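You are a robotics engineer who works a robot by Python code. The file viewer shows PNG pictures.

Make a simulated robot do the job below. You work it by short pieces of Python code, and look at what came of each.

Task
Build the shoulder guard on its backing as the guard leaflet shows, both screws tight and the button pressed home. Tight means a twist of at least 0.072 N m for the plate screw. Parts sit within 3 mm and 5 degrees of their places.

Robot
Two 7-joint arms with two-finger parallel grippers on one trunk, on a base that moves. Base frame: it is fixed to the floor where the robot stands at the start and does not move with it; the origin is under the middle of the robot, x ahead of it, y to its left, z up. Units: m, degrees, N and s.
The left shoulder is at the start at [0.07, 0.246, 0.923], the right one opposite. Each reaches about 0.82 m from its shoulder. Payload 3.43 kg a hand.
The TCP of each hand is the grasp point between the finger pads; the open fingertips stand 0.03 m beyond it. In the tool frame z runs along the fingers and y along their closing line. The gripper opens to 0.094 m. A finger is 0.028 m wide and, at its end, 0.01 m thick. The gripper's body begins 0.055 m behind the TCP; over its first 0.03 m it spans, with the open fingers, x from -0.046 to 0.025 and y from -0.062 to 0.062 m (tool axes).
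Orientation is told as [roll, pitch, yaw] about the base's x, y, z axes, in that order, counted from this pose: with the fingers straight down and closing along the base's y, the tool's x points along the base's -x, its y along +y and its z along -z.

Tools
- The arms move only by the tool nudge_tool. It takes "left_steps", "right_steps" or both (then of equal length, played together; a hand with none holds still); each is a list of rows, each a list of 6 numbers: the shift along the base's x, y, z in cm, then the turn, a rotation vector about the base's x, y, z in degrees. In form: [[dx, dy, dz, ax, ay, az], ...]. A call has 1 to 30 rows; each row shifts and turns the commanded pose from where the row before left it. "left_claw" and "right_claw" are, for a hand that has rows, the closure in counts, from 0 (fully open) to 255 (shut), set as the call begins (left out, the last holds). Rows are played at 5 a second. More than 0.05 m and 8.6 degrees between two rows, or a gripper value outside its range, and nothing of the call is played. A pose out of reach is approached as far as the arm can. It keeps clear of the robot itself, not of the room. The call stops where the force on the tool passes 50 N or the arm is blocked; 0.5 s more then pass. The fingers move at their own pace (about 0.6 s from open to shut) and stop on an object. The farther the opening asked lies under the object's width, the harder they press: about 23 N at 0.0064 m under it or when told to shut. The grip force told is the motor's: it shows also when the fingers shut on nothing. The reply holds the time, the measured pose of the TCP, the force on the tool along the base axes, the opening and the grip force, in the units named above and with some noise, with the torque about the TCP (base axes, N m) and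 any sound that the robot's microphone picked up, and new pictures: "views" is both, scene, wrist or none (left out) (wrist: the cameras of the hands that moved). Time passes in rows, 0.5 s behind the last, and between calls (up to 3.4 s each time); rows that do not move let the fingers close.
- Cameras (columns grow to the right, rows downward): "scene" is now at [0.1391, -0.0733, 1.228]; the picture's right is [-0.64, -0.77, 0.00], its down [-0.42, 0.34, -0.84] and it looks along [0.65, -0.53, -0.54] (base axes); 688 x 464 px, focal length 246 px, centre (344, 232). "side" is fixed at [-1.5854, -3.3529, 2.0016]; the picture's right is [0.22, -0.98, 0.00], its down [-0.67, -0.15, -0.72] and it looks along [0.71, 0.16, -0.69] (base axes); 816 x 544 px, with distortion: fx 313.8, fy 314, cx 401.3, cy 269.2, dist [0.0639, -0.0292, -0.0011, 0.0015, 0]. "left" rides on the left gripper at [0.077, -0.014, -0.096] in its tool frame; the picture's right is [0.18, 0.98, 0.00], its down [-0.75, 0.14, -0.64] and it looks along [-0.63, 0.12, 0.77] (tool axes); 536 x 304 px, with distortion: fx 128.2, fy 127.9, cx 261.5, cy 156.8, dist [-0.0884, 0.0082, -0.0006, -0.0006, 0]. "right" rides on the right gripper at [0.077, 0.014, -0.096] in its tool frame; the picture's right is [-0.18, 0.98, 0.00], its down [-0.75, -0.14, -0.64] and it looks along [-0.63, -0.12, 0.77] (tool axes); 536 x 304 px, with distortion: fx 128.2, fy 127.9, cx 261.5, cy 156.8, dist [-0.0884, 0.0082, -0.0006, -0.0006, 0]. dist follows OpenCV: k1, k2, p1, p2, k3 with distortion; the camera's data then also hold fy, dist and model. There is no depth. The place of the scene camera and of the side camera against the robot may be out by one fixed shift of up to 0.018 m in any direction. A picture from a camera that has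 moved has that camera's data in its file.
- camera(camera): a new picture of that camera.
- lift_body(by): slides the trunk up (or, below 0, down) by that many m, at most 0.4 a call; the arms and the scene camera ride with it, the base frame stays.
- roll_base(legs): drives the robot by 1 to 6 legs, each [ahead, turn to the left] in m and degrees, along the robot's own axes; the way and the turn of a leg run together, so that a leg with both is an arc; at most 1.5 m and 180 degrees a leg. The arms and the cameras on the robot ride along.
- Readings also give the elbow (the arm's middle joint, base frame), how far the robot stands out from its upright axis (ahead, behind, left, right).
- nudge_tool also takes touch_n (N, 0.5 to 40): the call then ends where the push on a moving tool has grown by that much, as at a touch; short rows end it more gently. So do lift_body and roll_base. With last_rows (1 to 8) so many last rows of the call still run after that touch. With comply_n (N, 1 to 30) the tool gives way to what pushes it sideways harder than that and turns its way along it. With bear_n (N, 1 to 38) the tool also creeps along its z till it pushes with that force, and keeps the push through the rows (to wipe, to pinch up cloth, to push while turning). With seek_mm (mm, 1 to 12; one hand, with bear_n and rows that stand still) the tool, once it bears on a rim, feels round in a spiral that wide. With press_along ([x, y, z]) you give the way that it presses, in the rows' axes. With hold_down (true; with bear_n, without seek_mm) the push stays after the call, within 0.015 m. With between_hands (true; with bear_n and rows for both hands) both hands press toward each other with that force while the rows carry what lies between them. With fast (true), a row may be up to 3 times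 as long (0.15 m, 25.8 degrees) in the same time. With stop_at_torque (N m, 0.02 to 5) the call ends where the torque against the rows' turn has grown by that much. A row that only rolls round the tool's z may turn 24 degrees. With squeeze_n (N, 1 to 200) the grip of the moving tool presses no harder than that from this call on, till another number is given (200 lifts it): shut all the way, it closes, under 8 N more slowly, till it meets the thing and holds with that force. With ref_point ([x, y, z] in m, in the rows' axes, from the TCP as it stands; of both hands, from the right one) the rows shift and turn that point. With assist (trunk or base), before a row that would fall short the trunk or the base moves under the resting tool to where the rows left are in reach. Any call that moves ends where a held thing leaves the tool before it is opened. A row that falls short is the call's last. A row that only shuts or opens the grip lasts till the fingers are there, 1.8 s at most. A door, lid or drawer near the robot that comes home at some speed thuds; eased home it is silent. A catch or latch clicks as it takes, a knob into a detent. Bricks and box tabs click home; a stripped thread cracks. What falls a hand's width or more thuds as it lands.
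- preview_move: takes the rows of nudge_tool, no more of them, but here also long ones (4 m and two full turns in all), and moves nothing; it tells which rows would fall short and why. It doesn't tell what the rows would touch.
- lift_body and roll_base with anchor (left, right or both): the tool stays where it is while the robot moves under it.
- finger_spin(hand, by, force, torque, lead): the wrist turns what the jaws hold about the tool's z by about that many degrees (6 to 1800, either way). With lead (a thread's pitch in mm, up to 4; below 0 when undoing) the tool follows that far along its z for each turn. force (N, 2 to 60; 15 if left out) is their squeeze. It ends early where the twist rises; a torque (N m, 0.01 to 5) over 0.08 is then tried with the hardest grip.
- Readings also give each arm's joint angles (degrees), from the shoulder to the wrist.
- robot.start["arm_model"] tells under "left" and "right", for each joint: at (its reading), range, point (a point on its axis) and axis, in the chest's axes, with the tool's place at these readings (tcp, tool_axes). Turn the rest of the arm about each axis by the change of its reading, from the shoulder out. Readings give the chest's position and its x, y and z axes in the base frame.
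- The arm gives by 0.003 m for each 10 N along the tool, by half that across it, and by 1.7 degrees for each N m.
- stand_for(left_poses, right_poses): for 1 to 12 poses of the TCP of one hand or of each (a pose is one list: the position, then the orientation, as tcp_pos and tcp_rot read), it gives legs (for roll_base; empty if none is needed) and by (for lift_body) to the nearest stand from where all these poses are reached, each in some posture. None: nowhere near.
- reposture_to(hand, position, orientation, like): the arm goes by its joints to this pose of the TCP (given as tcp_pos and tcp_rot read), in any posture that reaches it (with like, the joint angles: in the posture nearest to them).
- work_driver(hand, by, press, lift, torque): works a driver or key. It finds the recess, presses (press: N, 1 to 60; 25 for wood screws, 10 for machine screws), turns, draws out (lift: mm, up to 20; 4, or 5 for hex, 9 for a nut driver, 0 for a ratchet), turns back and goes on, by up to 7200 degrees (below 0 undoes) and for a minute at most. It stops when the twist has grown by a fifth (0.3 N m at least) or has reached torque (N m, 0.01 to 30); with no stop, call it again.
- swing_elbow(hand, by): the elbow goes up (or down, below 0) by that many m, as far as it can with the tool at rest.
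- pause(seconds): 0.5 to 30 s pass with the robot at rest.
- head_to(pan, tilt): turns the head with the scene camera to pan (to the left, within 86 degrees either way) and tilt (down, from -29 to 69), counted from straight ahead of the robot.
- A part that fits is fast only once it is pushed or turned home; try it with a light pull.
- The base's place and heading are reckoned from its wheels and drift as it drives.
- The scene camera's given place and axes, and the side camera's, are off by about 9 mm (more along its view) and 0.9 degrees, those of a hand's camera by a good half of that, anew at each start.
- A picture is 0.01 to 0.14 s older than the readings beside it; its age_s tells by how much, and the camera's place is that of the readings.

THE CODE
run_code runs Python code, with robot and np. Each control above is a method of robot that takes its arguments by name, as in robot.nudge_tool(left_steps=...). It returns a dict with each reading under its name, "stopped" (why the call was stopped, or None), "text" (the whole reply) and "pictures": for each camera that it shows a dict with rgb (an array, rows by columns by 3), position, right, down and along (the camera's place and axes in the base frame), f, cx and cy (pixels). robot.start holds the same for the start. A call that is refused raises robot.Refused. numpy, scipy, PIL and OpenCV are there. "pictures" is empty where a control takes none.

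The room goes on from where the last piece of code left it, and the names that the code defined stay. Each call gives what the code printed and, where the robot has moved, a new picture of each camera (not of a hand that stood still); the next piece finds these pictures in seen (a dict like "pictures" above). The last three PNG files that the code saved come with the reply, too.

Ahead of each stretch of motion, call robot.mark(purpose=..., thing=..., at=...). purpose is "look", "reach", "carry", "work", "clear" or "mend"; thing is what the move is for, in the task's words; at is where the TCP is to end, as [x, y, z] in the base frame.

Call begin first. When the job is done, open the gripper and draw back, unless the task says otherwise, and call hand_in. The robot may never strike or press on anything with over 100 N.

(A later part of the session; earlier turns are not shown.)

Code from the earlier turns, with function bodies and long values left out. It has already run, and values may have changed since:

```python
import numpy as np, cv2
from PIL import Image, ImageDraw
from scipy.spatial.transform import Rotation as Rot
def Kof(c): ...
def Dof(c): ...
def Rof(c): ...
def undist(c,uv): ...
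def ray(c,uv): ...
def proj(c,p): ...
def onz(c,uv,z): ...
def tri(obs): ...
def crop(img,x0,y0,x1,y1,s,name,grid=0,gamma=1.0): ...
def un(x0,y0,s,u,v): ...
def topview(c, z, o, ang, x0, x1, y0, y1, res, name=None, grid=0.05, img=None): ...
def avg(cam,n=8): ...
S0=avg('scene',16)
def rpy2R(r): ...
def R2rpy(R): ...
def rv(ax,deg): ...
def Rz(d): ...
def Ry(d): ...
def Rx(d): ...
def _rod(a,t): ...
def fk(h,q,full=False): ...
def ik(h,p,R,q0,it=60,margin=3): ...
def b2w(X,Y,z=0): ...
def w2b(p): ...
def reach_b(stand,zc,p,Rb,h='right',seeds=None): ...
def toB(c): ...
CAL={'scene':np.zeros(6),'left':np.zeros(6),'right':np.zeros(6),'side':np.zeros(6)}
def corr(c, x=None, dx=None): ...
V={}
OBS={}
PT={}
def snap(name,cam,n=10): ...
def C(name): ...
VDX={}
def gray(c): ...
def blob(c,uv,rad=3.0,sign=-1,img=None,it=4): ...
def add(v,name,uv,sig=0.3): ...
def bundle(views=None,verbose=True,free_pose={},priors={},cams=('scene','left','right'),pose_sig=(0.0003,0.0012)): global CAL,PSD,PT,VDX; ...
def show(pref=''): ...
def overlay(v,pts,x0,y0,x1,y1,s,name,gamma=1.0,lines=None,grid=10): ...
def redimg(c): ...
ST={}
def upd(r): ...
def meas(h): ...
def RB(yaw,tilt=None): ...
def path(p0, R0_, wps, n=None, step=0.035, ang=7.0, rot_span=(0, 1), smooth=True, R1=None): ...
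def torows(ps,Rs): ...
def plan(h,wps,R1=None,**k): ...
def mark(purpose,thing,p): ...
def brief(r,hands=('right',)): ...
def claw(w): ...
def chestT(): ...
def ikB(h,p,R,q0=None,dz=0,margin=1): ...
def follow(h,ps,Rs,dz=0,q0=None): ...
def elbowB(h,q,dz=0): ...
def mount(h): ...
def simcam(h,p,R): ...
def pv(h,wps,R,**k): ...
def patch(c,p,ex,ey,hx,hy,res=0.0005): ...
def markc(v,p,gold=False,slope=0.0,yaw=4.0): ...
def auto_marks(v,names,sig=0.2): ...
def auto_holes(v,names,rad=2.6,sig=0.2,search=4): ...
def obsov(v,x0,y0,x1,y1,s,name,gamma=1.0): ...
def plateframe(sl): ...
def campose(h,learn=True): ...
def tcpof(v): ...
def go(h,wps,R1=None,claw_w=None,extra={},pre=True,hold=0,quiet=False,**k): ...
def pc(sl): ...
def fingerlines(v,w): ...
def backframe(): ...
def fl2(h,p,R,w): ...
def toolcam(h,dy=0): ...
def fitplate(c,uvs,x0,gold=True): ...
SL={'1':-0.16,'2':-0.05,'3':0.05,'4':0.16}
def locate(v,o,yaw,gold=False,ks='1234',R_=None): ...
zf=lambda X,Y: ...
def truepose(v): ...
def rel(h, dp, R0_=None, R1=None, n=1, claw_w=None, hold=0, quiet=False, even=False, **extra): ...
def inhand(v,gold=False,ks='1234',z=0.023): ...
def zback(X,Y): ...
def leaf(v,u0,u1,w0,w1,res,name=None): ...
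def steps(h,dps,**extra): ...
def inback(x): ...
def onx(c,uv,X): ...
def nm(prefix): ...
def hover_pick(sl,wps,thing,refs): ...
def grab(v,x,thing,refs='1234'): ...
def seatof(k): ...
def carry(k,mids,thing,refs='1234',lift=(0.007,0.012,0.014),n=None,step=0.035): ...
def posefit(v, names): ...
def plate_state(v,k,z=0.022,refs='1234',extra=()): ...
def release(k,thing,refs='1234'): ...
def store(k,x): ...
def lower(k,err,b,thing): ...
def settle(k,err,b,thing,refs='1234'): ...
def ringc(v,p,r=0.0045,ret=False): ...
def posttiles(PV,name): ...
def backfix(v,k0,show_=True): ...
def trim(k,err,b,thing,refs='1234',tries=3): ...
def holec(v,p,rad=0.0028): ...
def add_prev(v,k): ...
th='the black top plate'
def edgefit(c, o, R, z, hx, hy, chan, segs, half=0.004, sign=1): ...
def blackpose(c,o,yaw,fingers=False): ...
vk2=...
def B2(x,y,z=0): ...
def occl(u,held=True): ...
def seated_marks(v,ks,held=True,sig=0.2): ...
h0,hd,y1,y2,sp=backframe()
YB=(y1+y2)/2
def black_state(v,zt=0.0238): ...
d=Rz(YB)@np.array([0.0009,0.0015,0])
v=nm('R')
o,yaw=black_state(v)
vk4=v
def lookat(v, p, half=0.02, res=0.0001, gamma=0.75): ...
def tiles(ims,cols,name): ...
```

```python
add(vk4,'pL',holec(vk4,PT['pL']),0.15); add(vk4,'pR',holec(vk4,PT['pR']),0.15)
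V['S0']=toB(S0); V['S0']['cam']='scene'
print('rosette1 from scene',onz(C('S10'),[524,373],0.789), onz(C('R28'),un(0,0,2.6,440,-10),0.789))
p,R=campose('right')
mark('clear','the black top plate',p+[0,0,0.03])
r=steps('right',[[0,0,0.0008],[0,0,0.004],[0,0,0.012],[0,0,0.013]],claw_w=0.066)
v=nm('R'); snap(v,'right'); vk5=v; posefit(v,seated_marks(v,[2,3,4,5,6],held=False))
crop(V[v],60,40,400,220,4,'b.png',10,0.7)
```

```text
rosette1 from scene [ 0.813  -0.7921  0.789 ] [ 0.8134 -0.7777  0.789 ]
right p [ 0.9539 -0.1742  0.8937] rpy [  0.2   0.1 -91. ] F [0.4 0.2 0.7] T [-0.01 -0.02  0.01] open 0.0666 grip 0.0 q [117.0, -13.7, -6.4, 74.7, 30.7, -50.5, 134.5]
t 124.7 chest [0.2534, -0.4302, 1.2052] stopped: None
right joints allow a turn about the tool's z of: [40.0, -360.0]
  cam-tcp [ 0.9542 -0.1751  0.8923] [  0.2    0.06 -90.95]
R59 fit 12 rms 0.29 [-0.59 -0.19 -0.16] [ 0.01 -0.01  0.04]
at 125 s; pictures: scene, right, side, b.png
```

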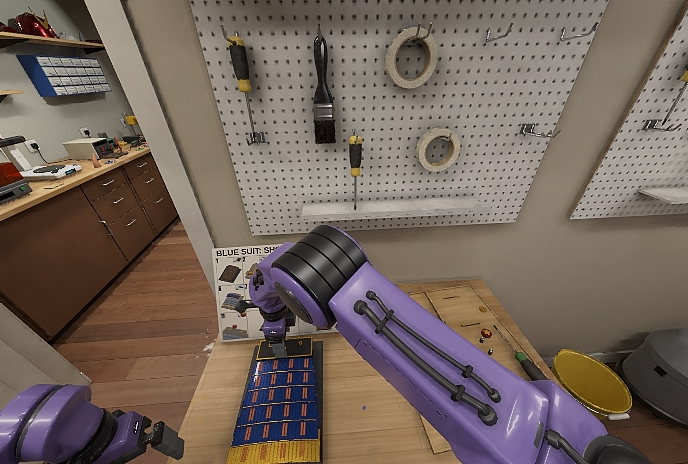

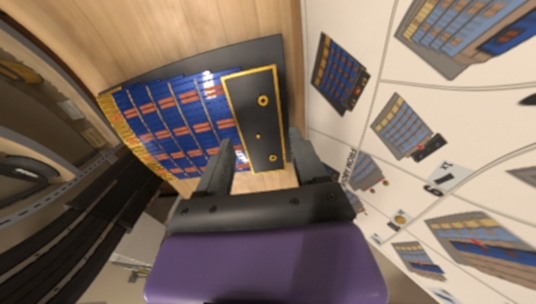

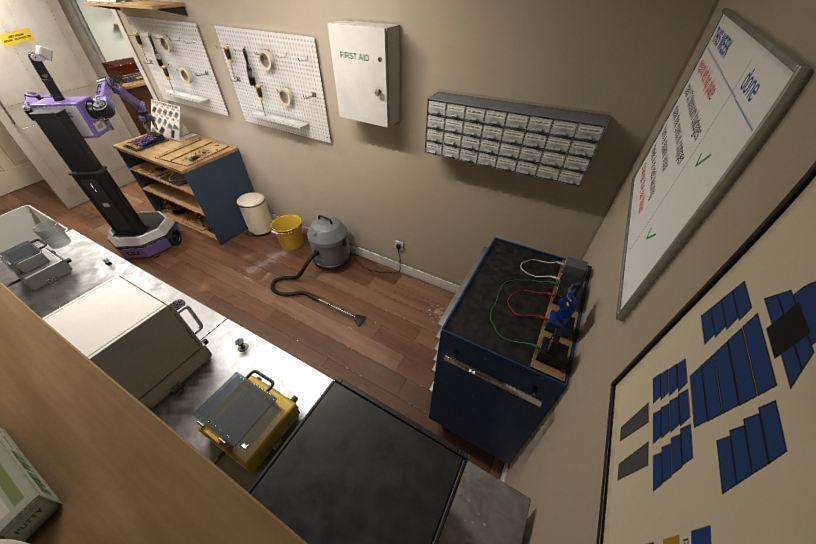

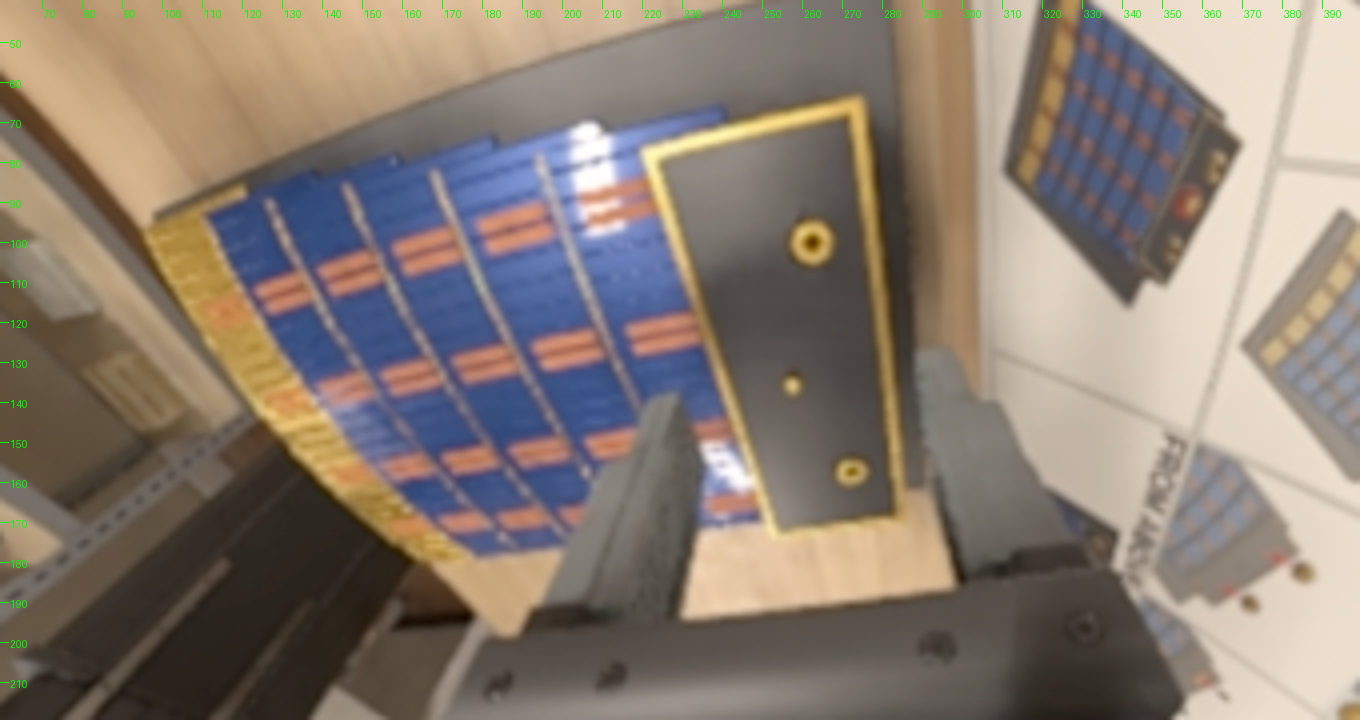

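```python
add(vk5,'pL',holec(vk5,PT['pL']),0.15); add(vk5,'pR',holec(vk5,PT['pR']),0.15)
gr=np.array([0.814,-0.783,0.789]); th='the first rosette'
mark('reach',th,gr+[0,0,0.025])
r=go('right',[[0.885,-0.52,0.895],gr+[0.008,0.025,0.085],gr+[0,0,0.05]],RB(4.1),claw_w=0.034,step=0.045,rot_span=(0.03,0.85))
v=nm('R'); snap(v,'right'); vr1=v; snap('S60','scene',6)
topview(C(v),0.789,gr,4.1,-0.08,0.2,-0.13,0.05,0.00025,'a.png',0.01)
crop(V[v],100,0,400,200,4.5,'b.png',10,0.7)
```

```text
right p [ 0.8131 -0.7827  0.8396] rpy [-0.2  0.1  3.6] F [-0.3 -0.6  0.1] T [ 0.04  0.02 -0.03] open 0.0334 grip 0.0 q [170.8, 55.1, -75.5, 109.1, -6.4, -17.9, -36.7]
t 129.5 chest [0.2534, -0.4304, 1.2054] stopped: None
right joints allow a turn about the tool's z of: [260.0, -130.0]
  cam-tcp [ 0.8126 -0.7824  0.8381] [-0.24  0.14  3.68] err mm [-1.4  0.6 -0.9]
at 130 s; pictures: scene, right, side, a.png, b.png
```

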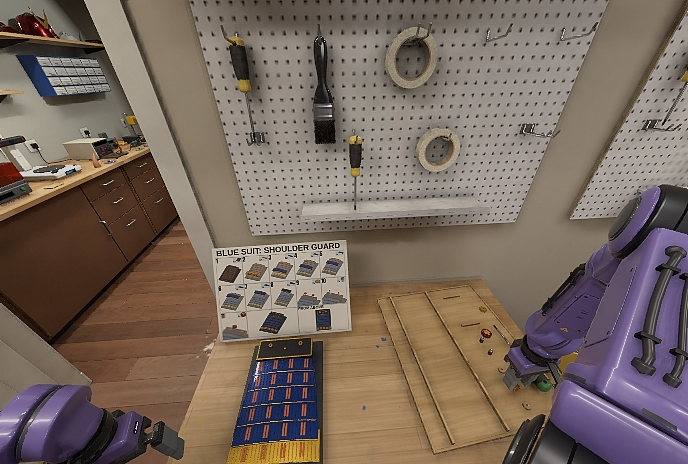

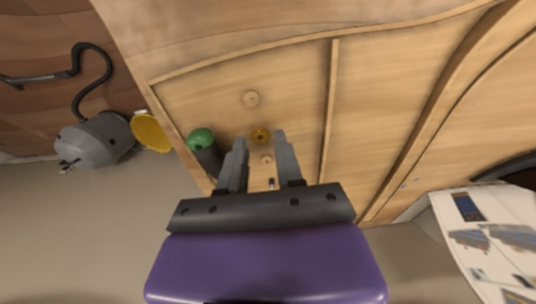

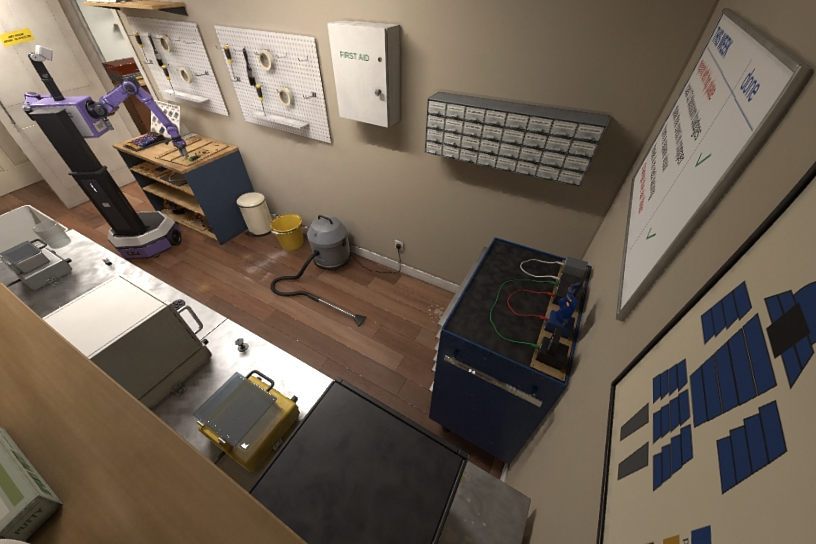

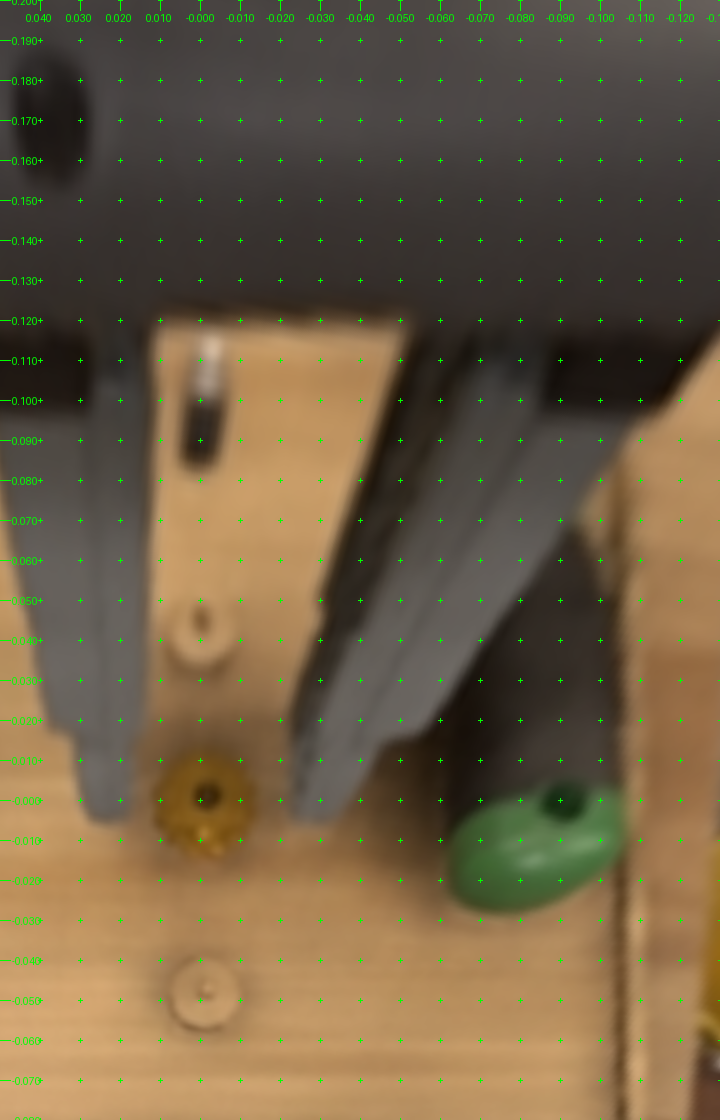

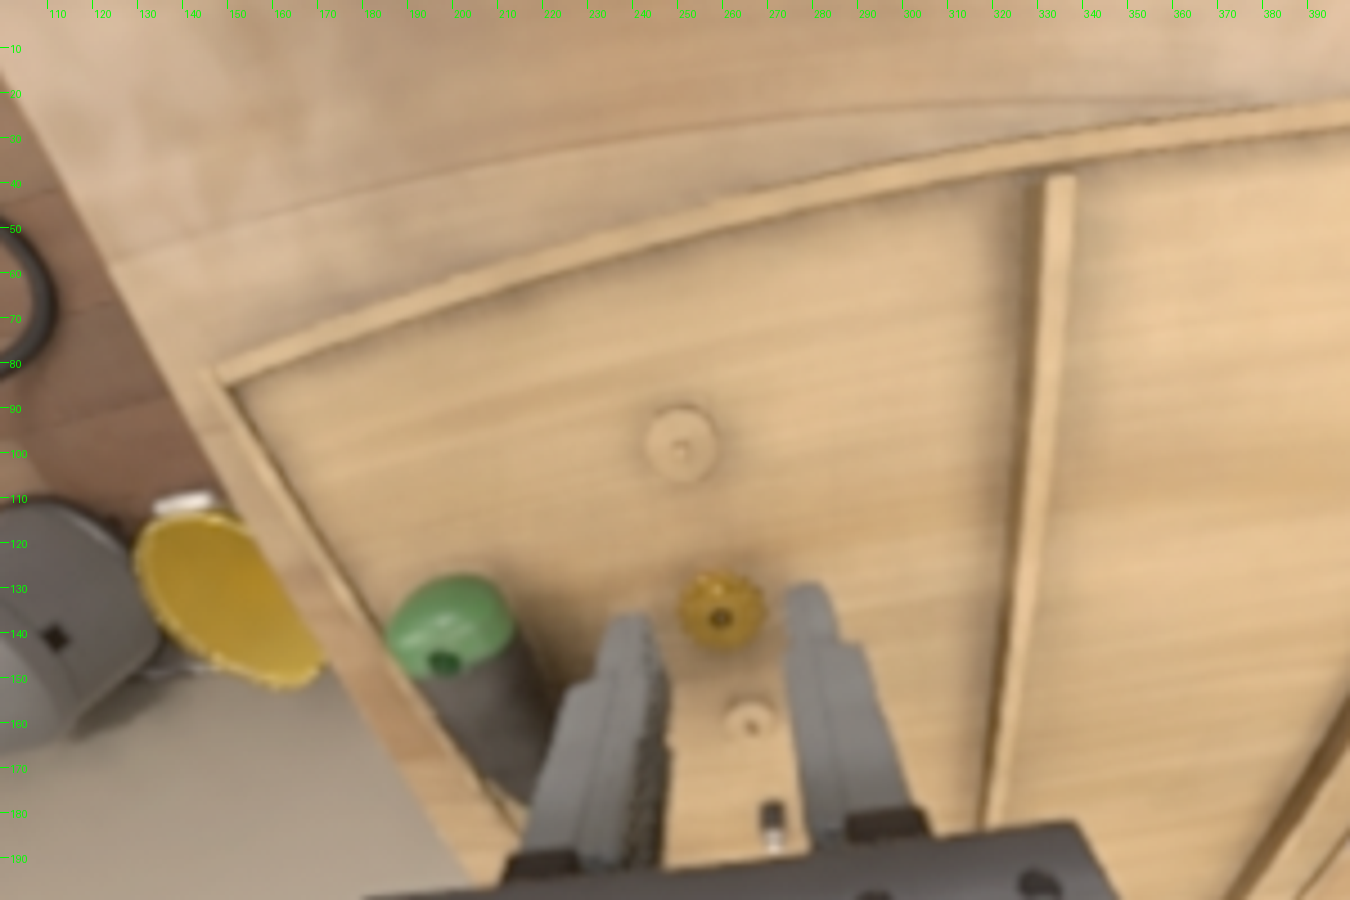

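```python
def circ(c,r,n=40): t=np.linspace(0,2*np.pi,n); return np.array(c)+r*np.c_[np.cos(t),np.sin(t),0*t]
def lookat(v,p,half=0.02,res=0.0001,gamma=0.75,lines=(),stretch=False):
    c=C(v) if isinstance(v,str) else v; p=np.array(p,float); d=p-c['position']; D=np.linalg.norm(d); d/=D
    rt=np.cross(d,[0,0,1.]); rt/=np.linalg.norm(rt); up=np.cross(rt,d)
    im,A,B,ok=patch(c,p,-up,rt,half,half,res); im=np.clip(im/255,0,1)
    if stretch: lo,hi=np.percentile(im[im.sum(-1)>0],[0.5,99.8]); im=np.clip((im-lo)/(hi-lo),0,1)
    im=Image.fromarray((255*im**gamma).astype(np.uint8)); dr=ImageDraw.Draw(im)
    for k in np.arange(-half,half,0.005): dr.line([((k+half)/res,0),((k+half)/res,5)],fill=(0,255,0)); dr.line([(0,(k+half)/res),(5,(k+half)/res)],fill=(0,255,0))
    for L in lines:
        q=np.array(L)-c['position']; q=q*(D/(q@d))[:,None]; dr.line([((a@rt+half)/res,(-a@up+half)/res) for a in q],fill=(0,255,255))
    dr.text((10,10),'%s el %.0f'%(v if isinstance(v,str) else '',np.degrees(np.arcsin(-d[2]))),fill=(0,255,0)); return im
def unlook(v,p,half,res,x,y):
    c=C(v) if isinstance(v,str) else v; p=np.array(p,float); d=p-c['position']; d/=np.linalg.norm(d)
    rt=np.cross(d,[0,0,1.]); rt/=np.linalg.norm(rt); up=np.cross(rt,d)
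    return proj(c,p+rt*(x*res-half)-up*(y*res-half))
pin=tri([(C(vr1),un(100,0,4.5,752,722)),(C('R28'),un(0,0,2.6,322,12)),(C('S1'),un(380,215,6,993,510))]); print('pin',pin)
hs=tri([(C('R28'),unlook('R28',[0.904,-0.7756,0.795],0.022,0.00013,170,104)),(C('S1'),un(380,215,6,892,395)),(C('R1'),un(105,0,6,331,258))]); print('near screw top',hs)
hf=tri([(C('R28'),unlook('R28',[0.9429,-0.7722,0.795],0.022,0.00013,170,437-339)),(C('R42'),unlook('R42',[0.9429,-0.7722,0.795],0.022,0.00013,841-678,444-339)),(C('S1'),un(380,215,6,818,325)),(C('R1'),un(105,0,6,333,366))]); print('far screw top',hf)
q=hs[0]; s_=pin[0]
L1_=[circ([q[0],q[1],0.7845],0.005),circ([q[0],q[1],0.7985],0.005),circ([q[0],q[1],0.8025],0.004)]
L2_=[circ([s_[0],s_[1],0.7845],0.0085),circ([s_[0],s_[1],0.7895],0.0085)]
tiles([lookat(w,q-[0,0,0.008],0.018,0.00011,lines=L1_) for w in ('R28',vr1,'S1','R1')]+[lookat(w,s_,0.018,0.00011,lines=L2_) for w in ('R28',vr1,'S1','R1')]+[lookat(w,gr,0.018,0.00011) for w in ('R28',vr1,'S10','S53')],4,'a.png')
```

```text
pin (array([ 0.8548, -0.7797,  0.7928]), [array([0.1, 1. ]), array([-0.2, -0.2]), array([0.1, 0.7])])
near screw top (array([ 0.9045, -0.7746,  0.8043]), [array([4.9, 3.6]), array([ 0.4, -0. ]), array([-0.5,  0.2])])
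far screw top (array([ 0.9435, -0.7717,  0.8056]), [array([2.7, 2. ]), array([1.1, 0.3]), array([0.4, 0. ]), array([-0.2,  0.3])])
at 130 s; pictures: a.png
```

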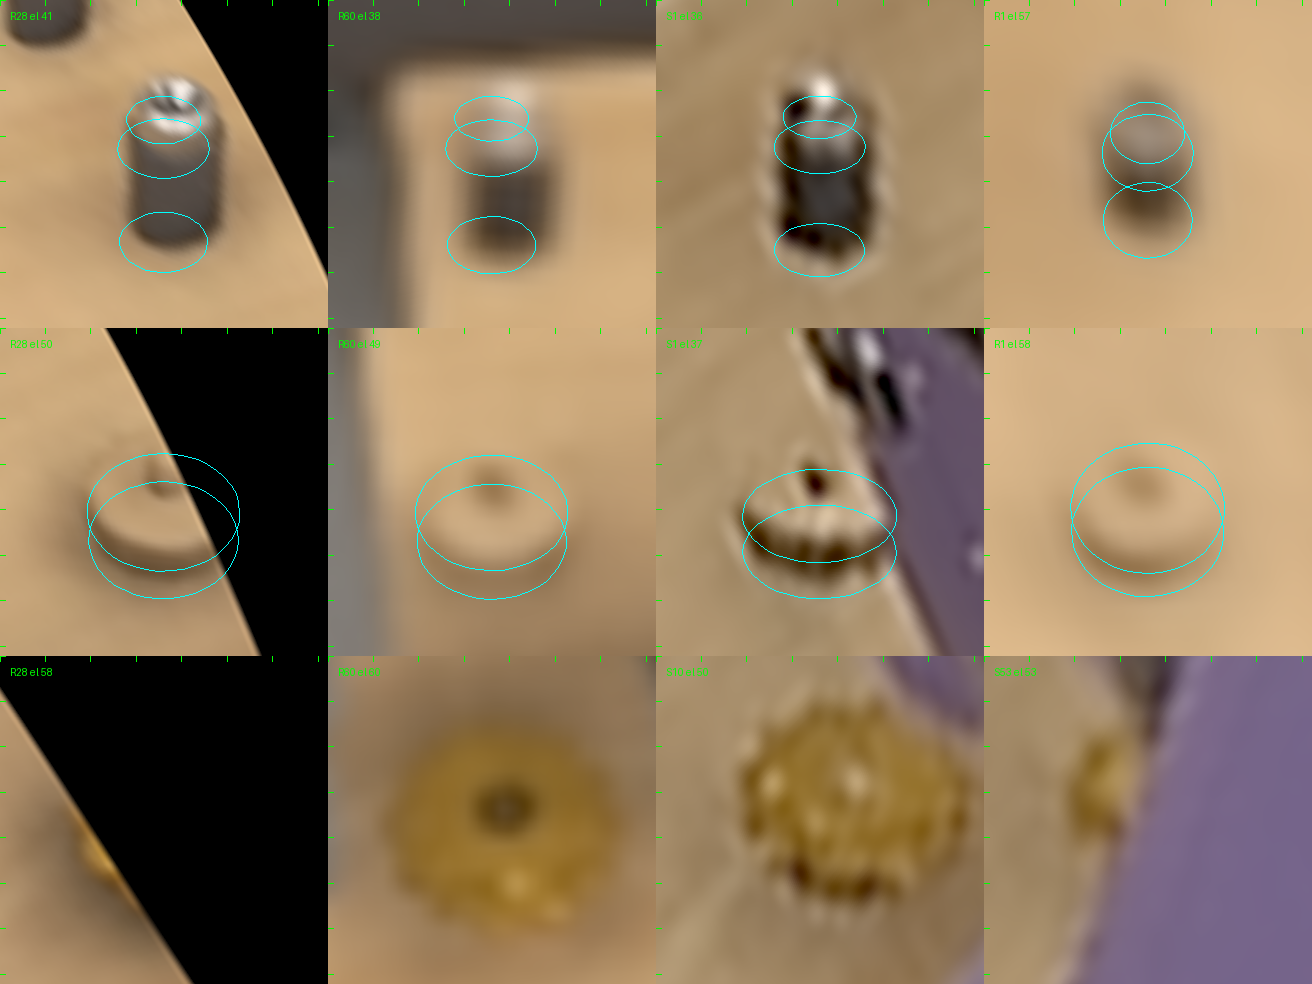

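```python
def sweep(va,vb,x0,x1,y0,y1,zs,res=0.0007,hp=8):
    out=[]
    X,Y=np.meshgrid(np.arange(x0,x1,res),np.arange(y0,y1,res),indexing='ij')
    for z in zs:
        ims=[]
        for v in (va,vb):
            c=C(v); uv=proj(c,np.c_[X.ravel(),Y.ravel(),np.full(X.size,z)]).reshape(X.shape+(2,)).astype(np.float32)
            g=np.log(cv2.remap(gray(c).astype(np.float32),uv[...,0],uv[...,1],cv2.INTER_CUBIC).clip(1,None)); g=cv2.GaussianBlur(g,(0,0),1.5); g=g-cv2.GaussianBlur(g,(0,0),hp); ims.append(g[6:-6,6:-6]/g[6:-6,6:-6].std())
        out.append((ims[0]*ims[1]).mean())
    out=np.array(out); return round(zs[out.argmax()],4),round(out.max(),2)
zs=np.arange(0.775,0.796,0.0005)
print(sweep(vr1,'R28',0.73,0.80,-0.75,-0.735,zs,0.0004),sweep(vr1,'R42',0.74,0.82,-0.755,-0.725,zs),sweep('R54','R48',0.96,1.0,-0.735,-0.70,zs),sweep('R54','R35',1.02,1.10,-0.73,-0.69,zs),sweep('R54','R21',0.96,1.01,-0.66,-0.58,zs),sweep('R35','R21',0.94,1.0,-0.66,-0.58,zs),sweep('R48','R35',0.94,1.0,-0.66,-0.58,zs),sweep('R48',vr1,0.77,0.85,-0.68,-0.60,zs),sweep('R48','R42',0.735,0.78,-0.68,-0.60,zs))
tiles([lookat(w,[0.9435,-0.7717,0.793],0.018,0.00011,lines=[circ([0.9425,-0.7725,0.787],0.005),circ([0.9425,-0.7725,0.801],0.005),circ([0.9425,-0.7725,0.8045],0.004)]) for w in ('R28','R42','R54',vk2,'R3','R48','S1','S53')],4,'a.png')
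```

```text
(np.float64(0.787), np.float32(0.77)) (np.float64(0.7835), np.float32(0.11)) (np.float64(0.7855), np.float32(0.91)) (np.float64(0.796), np.float32(0.07)) (np.float64(0.788), np.float32(0.34)) (np.float64(0.7875), np.float32(0.34)) (np.float64(0.784), np.float32(0.14)) (np.float64(0.7855), np.float32(0.49)) (np.float64(0.7815), np.float32(0.32))
at 130 s; pictures: a.png
```

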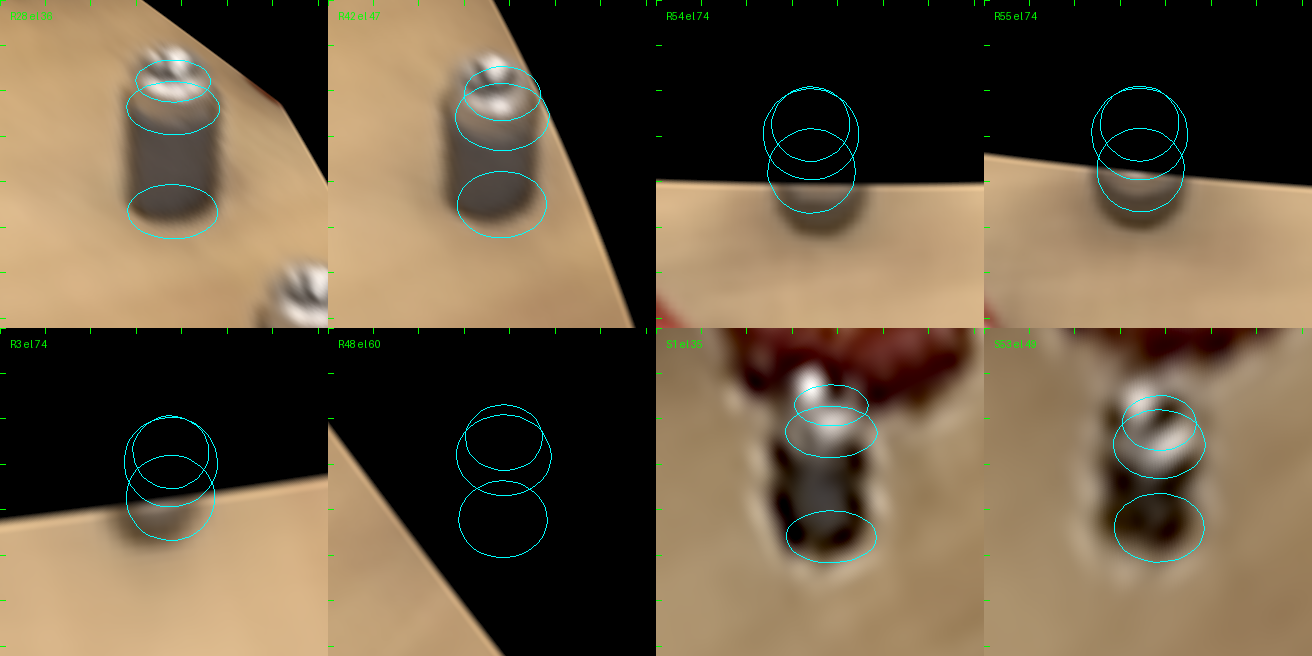

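```python
p,R=tcpof(vr1); tg=np.array([0.8114,-0.7844,0.8203])
mark('reach',th,tg)
r=rel('right',tg-p,R,RB(4.1),n=4,touch_n=4)
v=nm('R'); snap(v,'right'); va=v
r=rel('right',np.zeros(3),n=1,claw_w=0.014)
v=nm('R'); snap(v,'right'); vb=v
def toolview(v,z,half=0.02,res=0.0001,cx=0.0,cy=0.0,gamma=0.75,marks=(),stretch=True):
    # plane at tool z, seen from above: up = away from the camera, left = tool +y
    p,R=tcpof(v); c=corr(V[v]); im,A,B,ok=patch(c,p+R@np.array([cx,cy,z]),R[:,0],-R[:,1],half,half,res); im=np.clip(im/255,0,1)
    if stretch: lo,hi=np.percentile(im,[0.2,99.9]); im=np.clip((im-lo)/(hi-lo),0,1)
    im=Image.fromarray((255*im**gamma).astype(np.uint8)); dr=ImageDraw.Draw(im)
    for a in np.arange(-half,half+1e-9,0.005):
        for b_ in np.arange(-half,half+1e-9,0.005):
            x_,y_=(a+half)/res,(b_+half)/res; s=5 if abs(a)+abs(b_)<1e-6 else 1; dr.line([(x_-s,y_),(x_+s,y_)],fill=(0,255,0)); dr.line([(x_,y_-s),(x_,y_+s)],fill=(0,255,0))
    dr.text((8,8),'%s z=%.1f'%(v,z*1e3),fill=(0,255,0)); return im
if 0.02<ST['right_opening']<0.027:
    mark('carry',th,tg+[0,0,0.02])
    r=steps('right',[[0,0,0.003],[0,0,0.005],[0,0,0.006],[0,0,0.006]])
v=nm('R'); snap(v,'right'); vc=v
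tiles([toolview(w,0.026,0.022) for w in (va,vb,vc)],3,'a.png')
```

```text
right p [ 0.8127 -0.7837  0.8224] rpy [-0.2  0.1  4.3] F [ 0.1 -0.3  1.3] T [-0.02 -0.01  0.03] open 0.0334 grip 0.0 q [165.9, 57.3, -72.9, 107.3, 1.7, -16.4, -44.9]
t 131.0 chest [0.2533, -0.4316, 1.2028] stopped: None
right joints allow a turn about the tool's z of: [260.0, -130.0]
  cam-tcp [ 0.811  -0.7836  0.8208] [-0.18  0.14  4.18]
right p [ 0.812  -0.7846  0.8222] rpy [0.3 0.  4.2] F [ 0.2 -0.7 -0.4] T [0.01 0.01 0.01] open 0.0244 grip 23.0 q [166.8, 57.6, -73.6, 106.9, 1.9, -17.0, -45.3]
t 131.6 chest [0.2533, -0.4317, 1.2028] stopped: None
right joints allow a turn about the tool's z of: [260.0, -130.0]
  cam-tcp [ 0.8125 -0.7844  0.8222] [0.27 0.07 4.28]
right p [ 0.8117 -0.7838  0.8411] rpy [0.3 0.  4.2] F [ 0.8 -0.3 -0.1] T [0.   0.02 0.  ] open 0.0244 grip 23.2 q [164.8, 53.5, -73.4, 108.9, 11.3, -19.0, -52.2]
t 132.9 chest [0.2533, -0.4316, 1.203] stopped: None
right joints allow a turn about the tool's z of: [260.0, -130.0]
  cam-tcp [ 0.8117 -0.7844  0.8413] [ 0.26 -0.07  4.19]
at 133 s; pictures: scene, right, side, a.png
```

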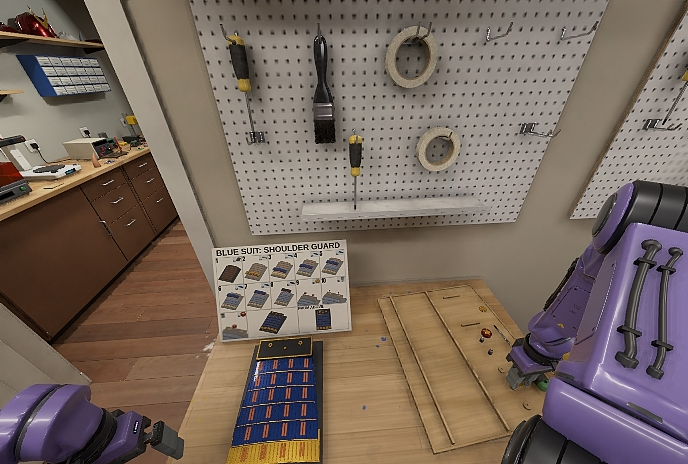

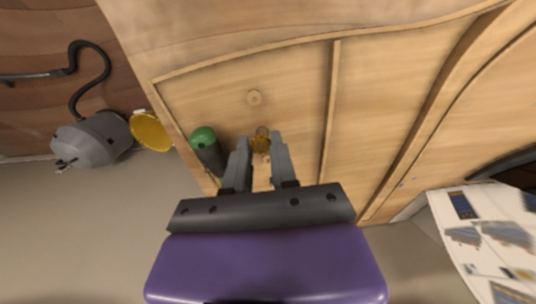

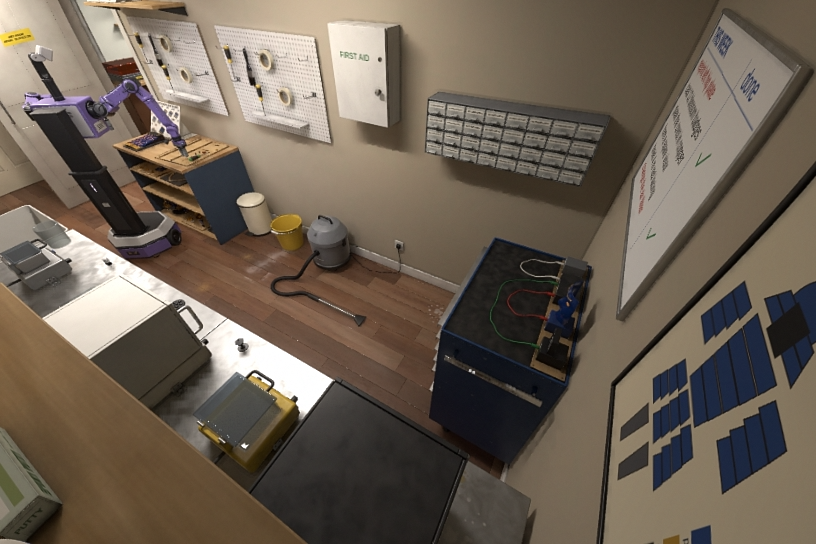

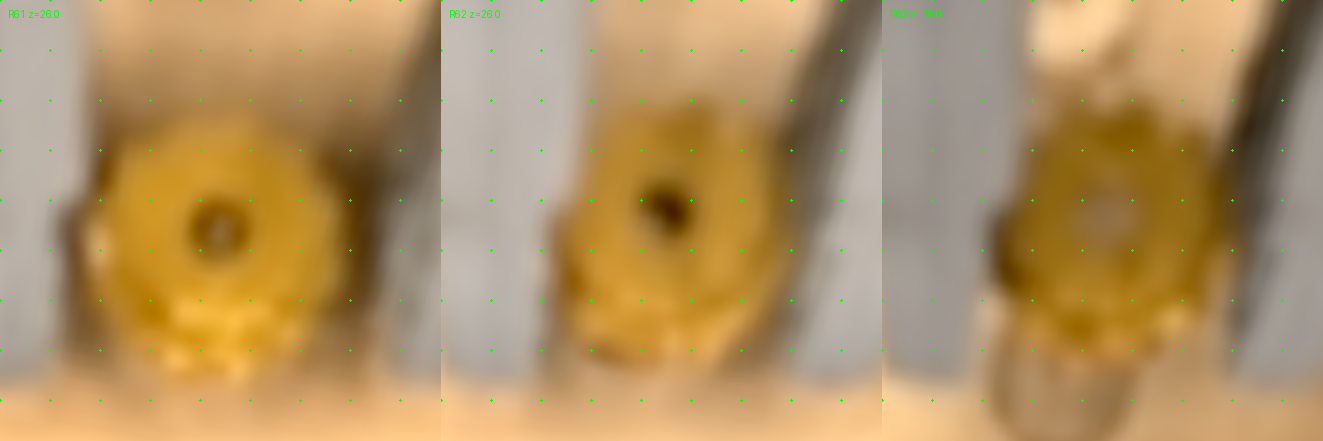

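```python
vd=nm('R'); snap(vd,'right',40)
def rawzoom(v,x0,y0,x1,y1,s,sharp=1.0):
    a=V[v]['rgbf'][y0:y1,x0:x1].astype(np.float32)
    a=cv2.resize(a,None,fx=s,fy=s,interpolation=cv2.INTER_LANCZOS4); bl=cv2.GaussianBlur(a,(0,0),s*1.0); a=a+sharp*(a-bl)
    lo,hi=np.percentile(a,[0.3,99.8]); return Image.fromarray((255*np.clip((a-lo)/(hi-lo),0,1)**0.8).astype(np.uint8))
tiles([rawzoom(w,240,122,280,162,11) for w in (va,vb,vd)],3,'a.png')
print([np.round(np.degrees(Rot.from_matrix(tcpof(w)[1]).as_rotvec()),1) for w in (va,vb,vd)])
```

```text
[array([   6.6, -179.7,    0.3]), array([   6.7, -179.8,   -0.4]), array([ -6.6, 179.8,   0.4])]
at 133 s; pictures: a.png
```

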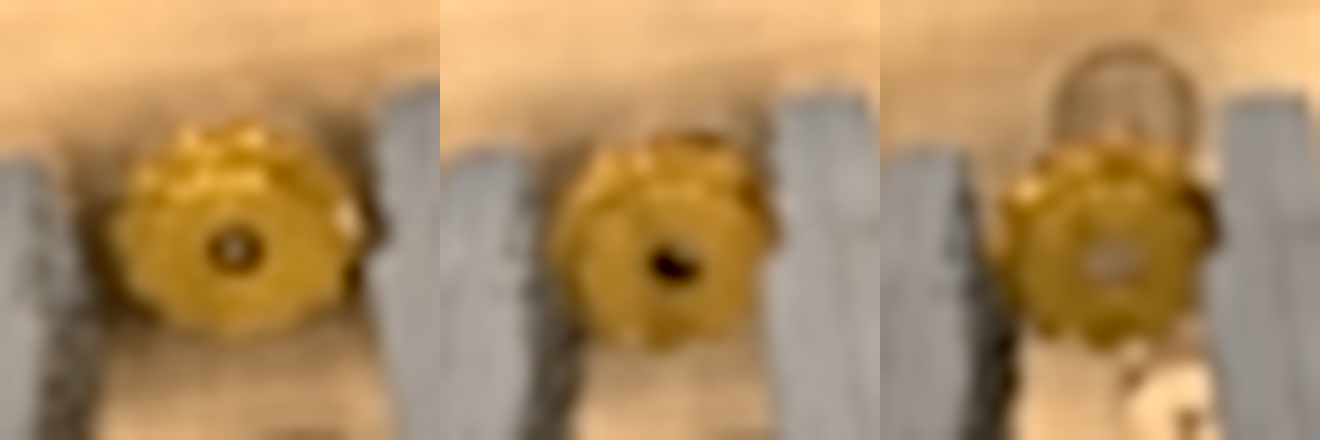

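```python
bundle(pose_sig=(0.0006,0.0013),verbose=False); h0,hd,y1,y2,sp=backframe(); YB=(y1+y2)/2
for n in ('pL','pR'): print(n,PT[n],np.round((Rz(-YB)@(PT[n]-h0))*1e3,1))
p,R=campose('right'); tg=np.r_[PT['pL'][:2]-[0.0008,0],0.8805]
mark('carry',th,np.r_[tg[:2],0.870])
r=go('right',[p+[0.004,0.012,0.03],[0.89,-0.52,0.888],tg+[-0.006,-0.03,0.012],tg],RB(YB),step=0.037)
v=nm('R'); snap(v,'right',16); ve=v
crop(V[v],120,0,420,200,4.5,'b.png',10,0.7)
```

```text
pL [ 0.965  -0.1339  0.8398] [209.9  42.9  31.3]
pR [ 0.9627 -0.2194  0.8397] [209.8 -42.6  31.2]
right p [ 0.9637 -0.1343  0.8807] rpy [-0.1 -0.1 -1.3] F [-0.2  0.4 -0.3] T [-0.01 -0.    0.02] open 0.0244 grip 23.4 q [108.9, -13.8, -5.3, 60.2, 27.8, -57.4, 53.5]
t 138.2 chest [0.2534, -0.4299, 1.2058] stopped: None
right joints allow a turn about the tool's z of: [110.0, -260.0]
  cam-tcp [ 0.9651 -0.1337  0.8799] [-0.07  0.05 -1.32] err mm [ 0.9  0.2 -0.6]
at 138 s; pictures: scene, right, side, b.png
```

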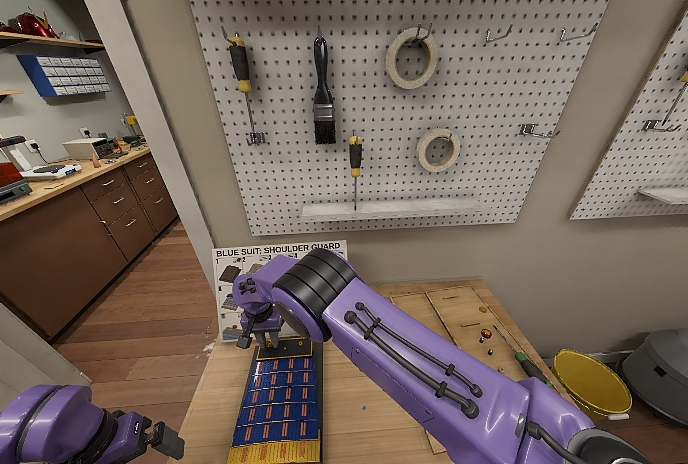

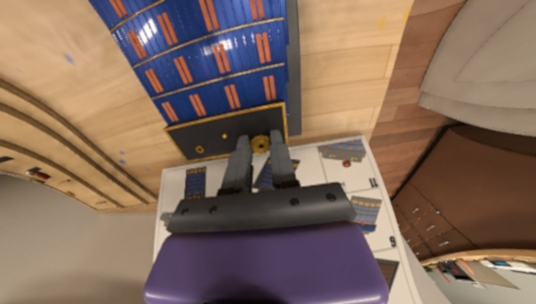

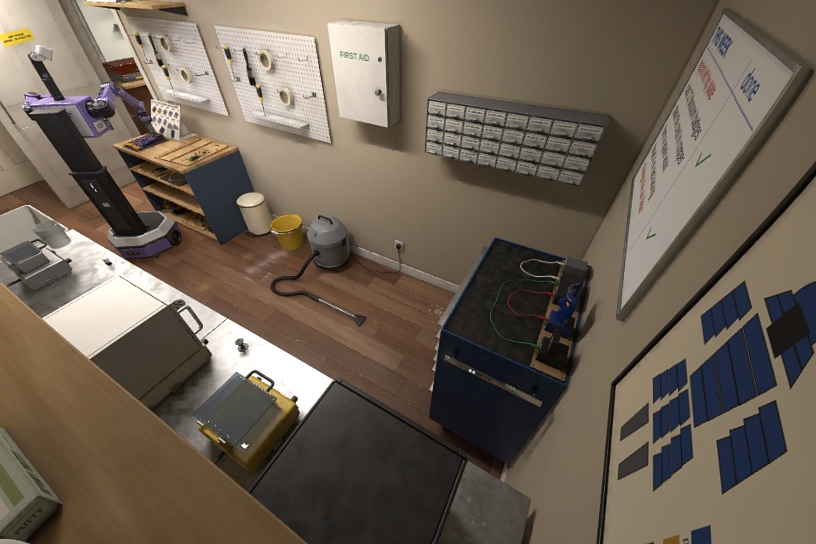

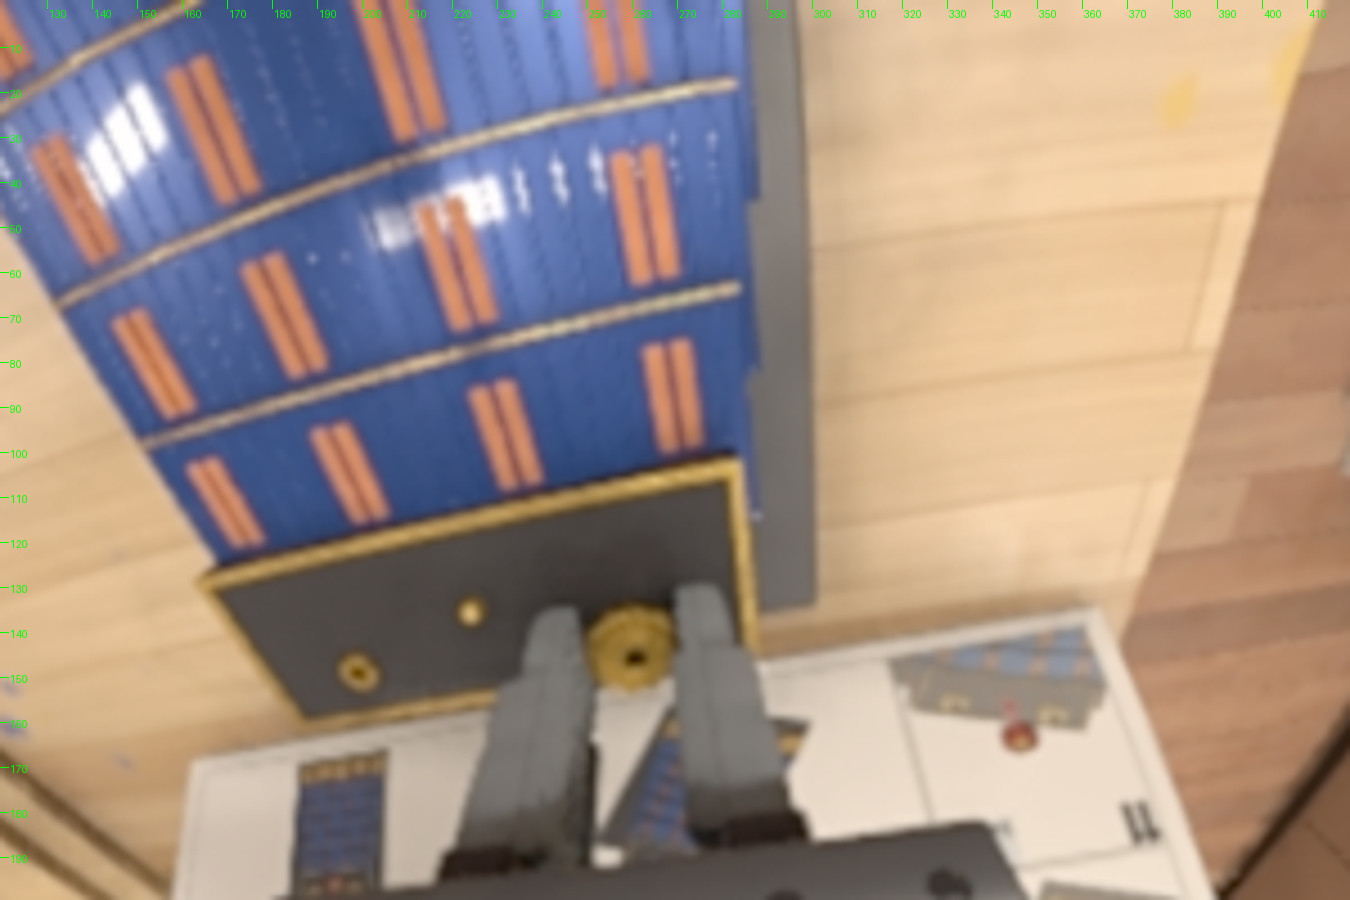

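```python
def marks0(v,ks=(4,5,6),sig=0.2):
    c=C(v); got=[]
    for k in ks:
        for j in '1234':
            n='b%d%s'%(k,j)
            cs=[proj(c,PT[n]+Rz(YB)@np.array([a,b_,0])) for a in (-0.013,0.013) for b_ in (-0.007,0.007)]
            if any((u[1]>124 and 222<u[0]<296) or u[1]>185 for u in cs): continue
            im,A,B,ok=patch(c,PT[n],Rz(YB)@[1,0,0],Rz(YB)@[0,1,SL[j]],0.0135,0.010)
            if not ok or (im.min(-1)>165).mean()>0.01: continue
            uv=markc(c,PT[n],False,SL[j],YB)
            if uv is not None: add(v,n,uv,sig); got.append(n)
    return got
print(marks0(ve)); add(ve,'pR',holec(ve,PT['pR']),0.2)
stud0=B2(0.1955,0,0.8425)
def studc(v,p):
    c=C(v); return blob(c,proj(c,p),3.2,sign=1)
for w in (ve,vk4,vk5): add(w,'stud',studc(w,stud0),0.25)
bundle(pose_sig=(0.0006,0.0013),verbose=False); h0,hd,y1,y2,sp=backframe(); YB=(y1+y2)/2
print(np.round(CAL['right'][:3]*1e3,2),np.round(np.degrees(CAL['right'][3:]),2),VDX[ve],[(n,np.round(proj(C(ve),PT[n])-uv,2)) for (w,n),(uv,s) in OBS.items() if w==ve])
for n in ('pL','pR','stud'): print(n,PT[n],np.round((Rz(-YB)@(PT[n]-h0))*1e3,1))
p,R=truepose(ve); print('tcp',p,'post in tool',R.T@(PT['pL']-p))
def toolc(x,y,z,r,v):
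    p,R=tcpof(v); t=np.linspace(0,2*np.pi,40); return p+np.c_[x+r*np.cos(t),y+r*np.sin(t),np.full(40,z)]@R.T
ims=[]
for w in (va,vd,ve):
    a=rawzoom(w,240,122,280,162,11); d=ImageDraw.Draw(a); c=corr(V[w])
    for L in (toolc(0,0,0.0305,0.0122,w),toolc(0,0,0.028,0.0122,w),toolc(0,0,0.0255,0.0085,w),toolc(0,0,0.0255,0.0025,w)):
        d.line([tuple(u) for u in (proj(c,L)-[240,122]+.5)*11],fill=(0,255,255))
    ims.append(a)
tiles(ims+[rawzoom(w,240,122,280,162,11) for w in (va,vd,ve)],3,'a.png')
```

```text
['b43', 'b51', 'b53', 'b54', 'b61', 'b62', 'b63', 'b64']
[ 1.07 -4.01 -4.67] [ 0.31 -0.19  0.3 ] [-0.0004  0.      0.0001 -0.      0.0002 -0.0004] [('b43', array([ 0.05, -0.06])), ('b51', array([-0.12, -0.02])), ('b53', array([0.02, 0.12])), ('b54', array([-0.03, -0.16])), ('b61', array([-0.  , -0.01])), ('b62', array([0.04, 0.06])), ('b63', array([0., 0.])), ('b64', array([-0.07, -0.17])), ('pR', array([0.16, 0.14])), ('stud', array([-0.06,  0.1 ]))]
pL [ 0.965  -0.1339  0.8398] [209.9  42.9  31.3]
pR [ 0.9627 -0.2194  0.8397] [209.7 -42.6  31.2]
stud [ 0.9492 -0.1766  0.8429] [195.2  -0.1  34.4]
tcp [ 0.9647 -0.1338  0.8801] post in tool [-0.0004 -0.0001  0.0403]
at 138 s; pictures: a.png
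```

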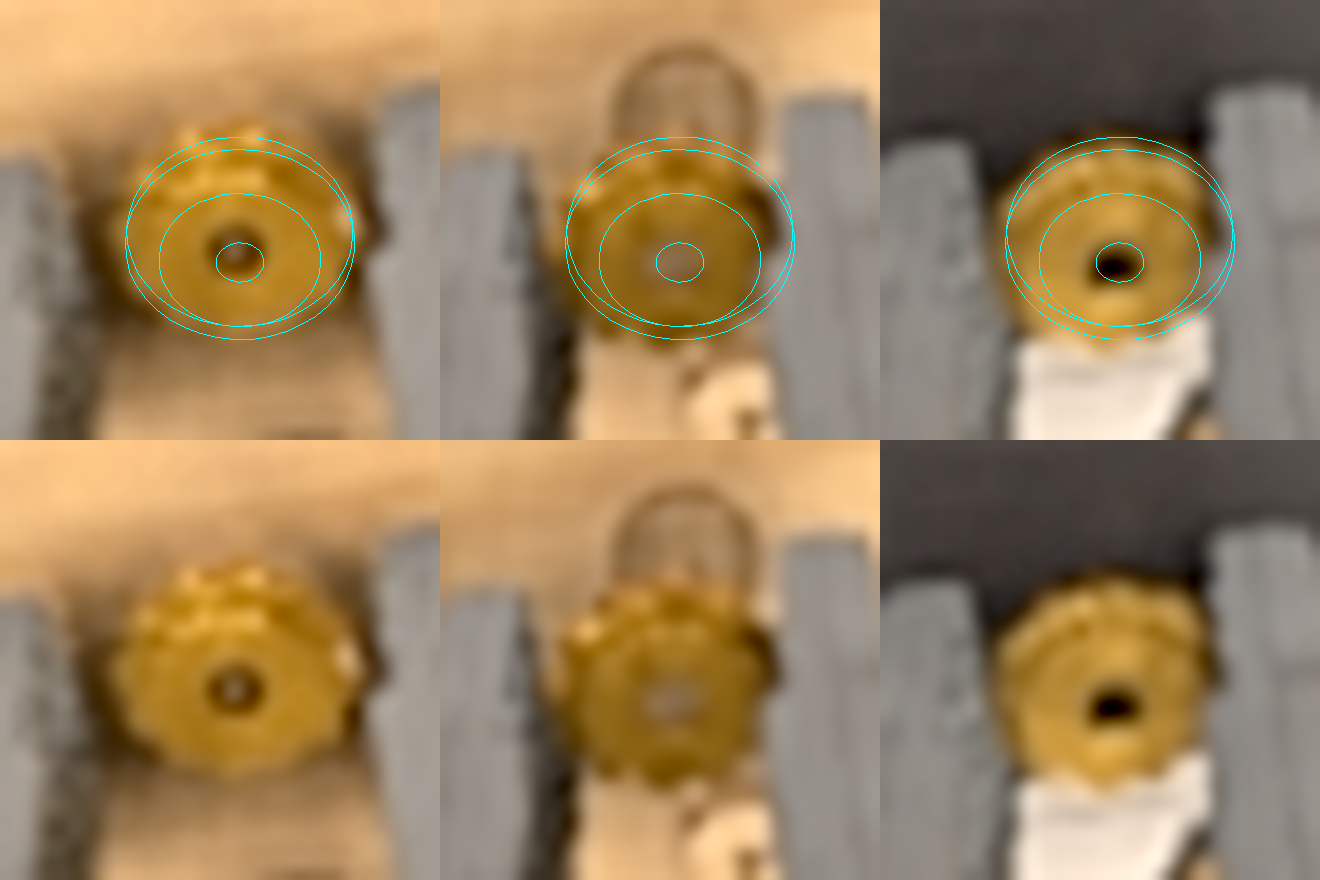

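```python
mark('carry',th,np.r_[PT['pL'][:2],0.870])
r=steps('right',[[-0.0002,0.0003,-0.003]]*2+[[0,0,-0.0008]]*9,touch_n=2)
v=nm('R'); snap(v,'right',16); vf=v
def fix0(v,extra=('pR','stud')):
    g=marks0(v)
    for n in extra:
        if n=='stud': add(v,n,studc(v,PT[n]),0.3)
        else: add(v,n,holec(v,PT[n]),0.25)
    posefit(v,g+list(extra)); return truepose(v)
p,R=fix0(vf); print('tcp',p,'post in tool mm',np.round(R.T@(PT['pL']-p)*1e3,2))
def rosov(w,ctr,z0,s=11,box=(240,122,280,162)):
    a=rawzoom(w,*box,s); d=ImageDraw.Draw(a); c=C(w)
    for L in (circ([*ctr[:2],z0],0.0122),circ([*ctr[:2],z0+0.0025],0.0122),circ([*ctr[:2],z0+0.005],0.0085),circ([*ctr[:2],z0+0.005],0.0025)):
        d.line([tuple(u) for u in (proj(c,L)-box[:2]+.5)*s],fill=(0,255,255))
    return a
tiles([rosov(vf,PT['pL'],0.8398),rawzoom(vf,240,122,280,162,11),rawzoom(ve,240,122,280,162,11)],3,'a.png')
```

```text
right p [ 0.9639 -0.1345  0.8692] rpy [-0.1 -0.1 -1.3] F [-0.2 -1.1  0.4] T [-0.    0.01  0.04] open 0.0244 grip 23.1 q [106.9, -13.7, -5.6, 58.8, 27.5, -56.7, 53.4]
t 140.7 chest [0.2534, -0.4302, 1.2059] stopped: None
right joints allow a turn about the tool's z of: [120.0, -260.0]
  cam-tcp [ 0.9639 -0.1336  0.8684] [-0.03 -0.01 -1.33]
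R66 fit 9 rms 0.09 [ 0.93 -0.1  -0.07] [ 0.01 -0.02  0.01]
tcp [ 0.9649 -0.1337  0.8684] post in tool mm [-0.09 -0.19 28.61]
at 141 s; pictures: scene, right, side, a.png
```

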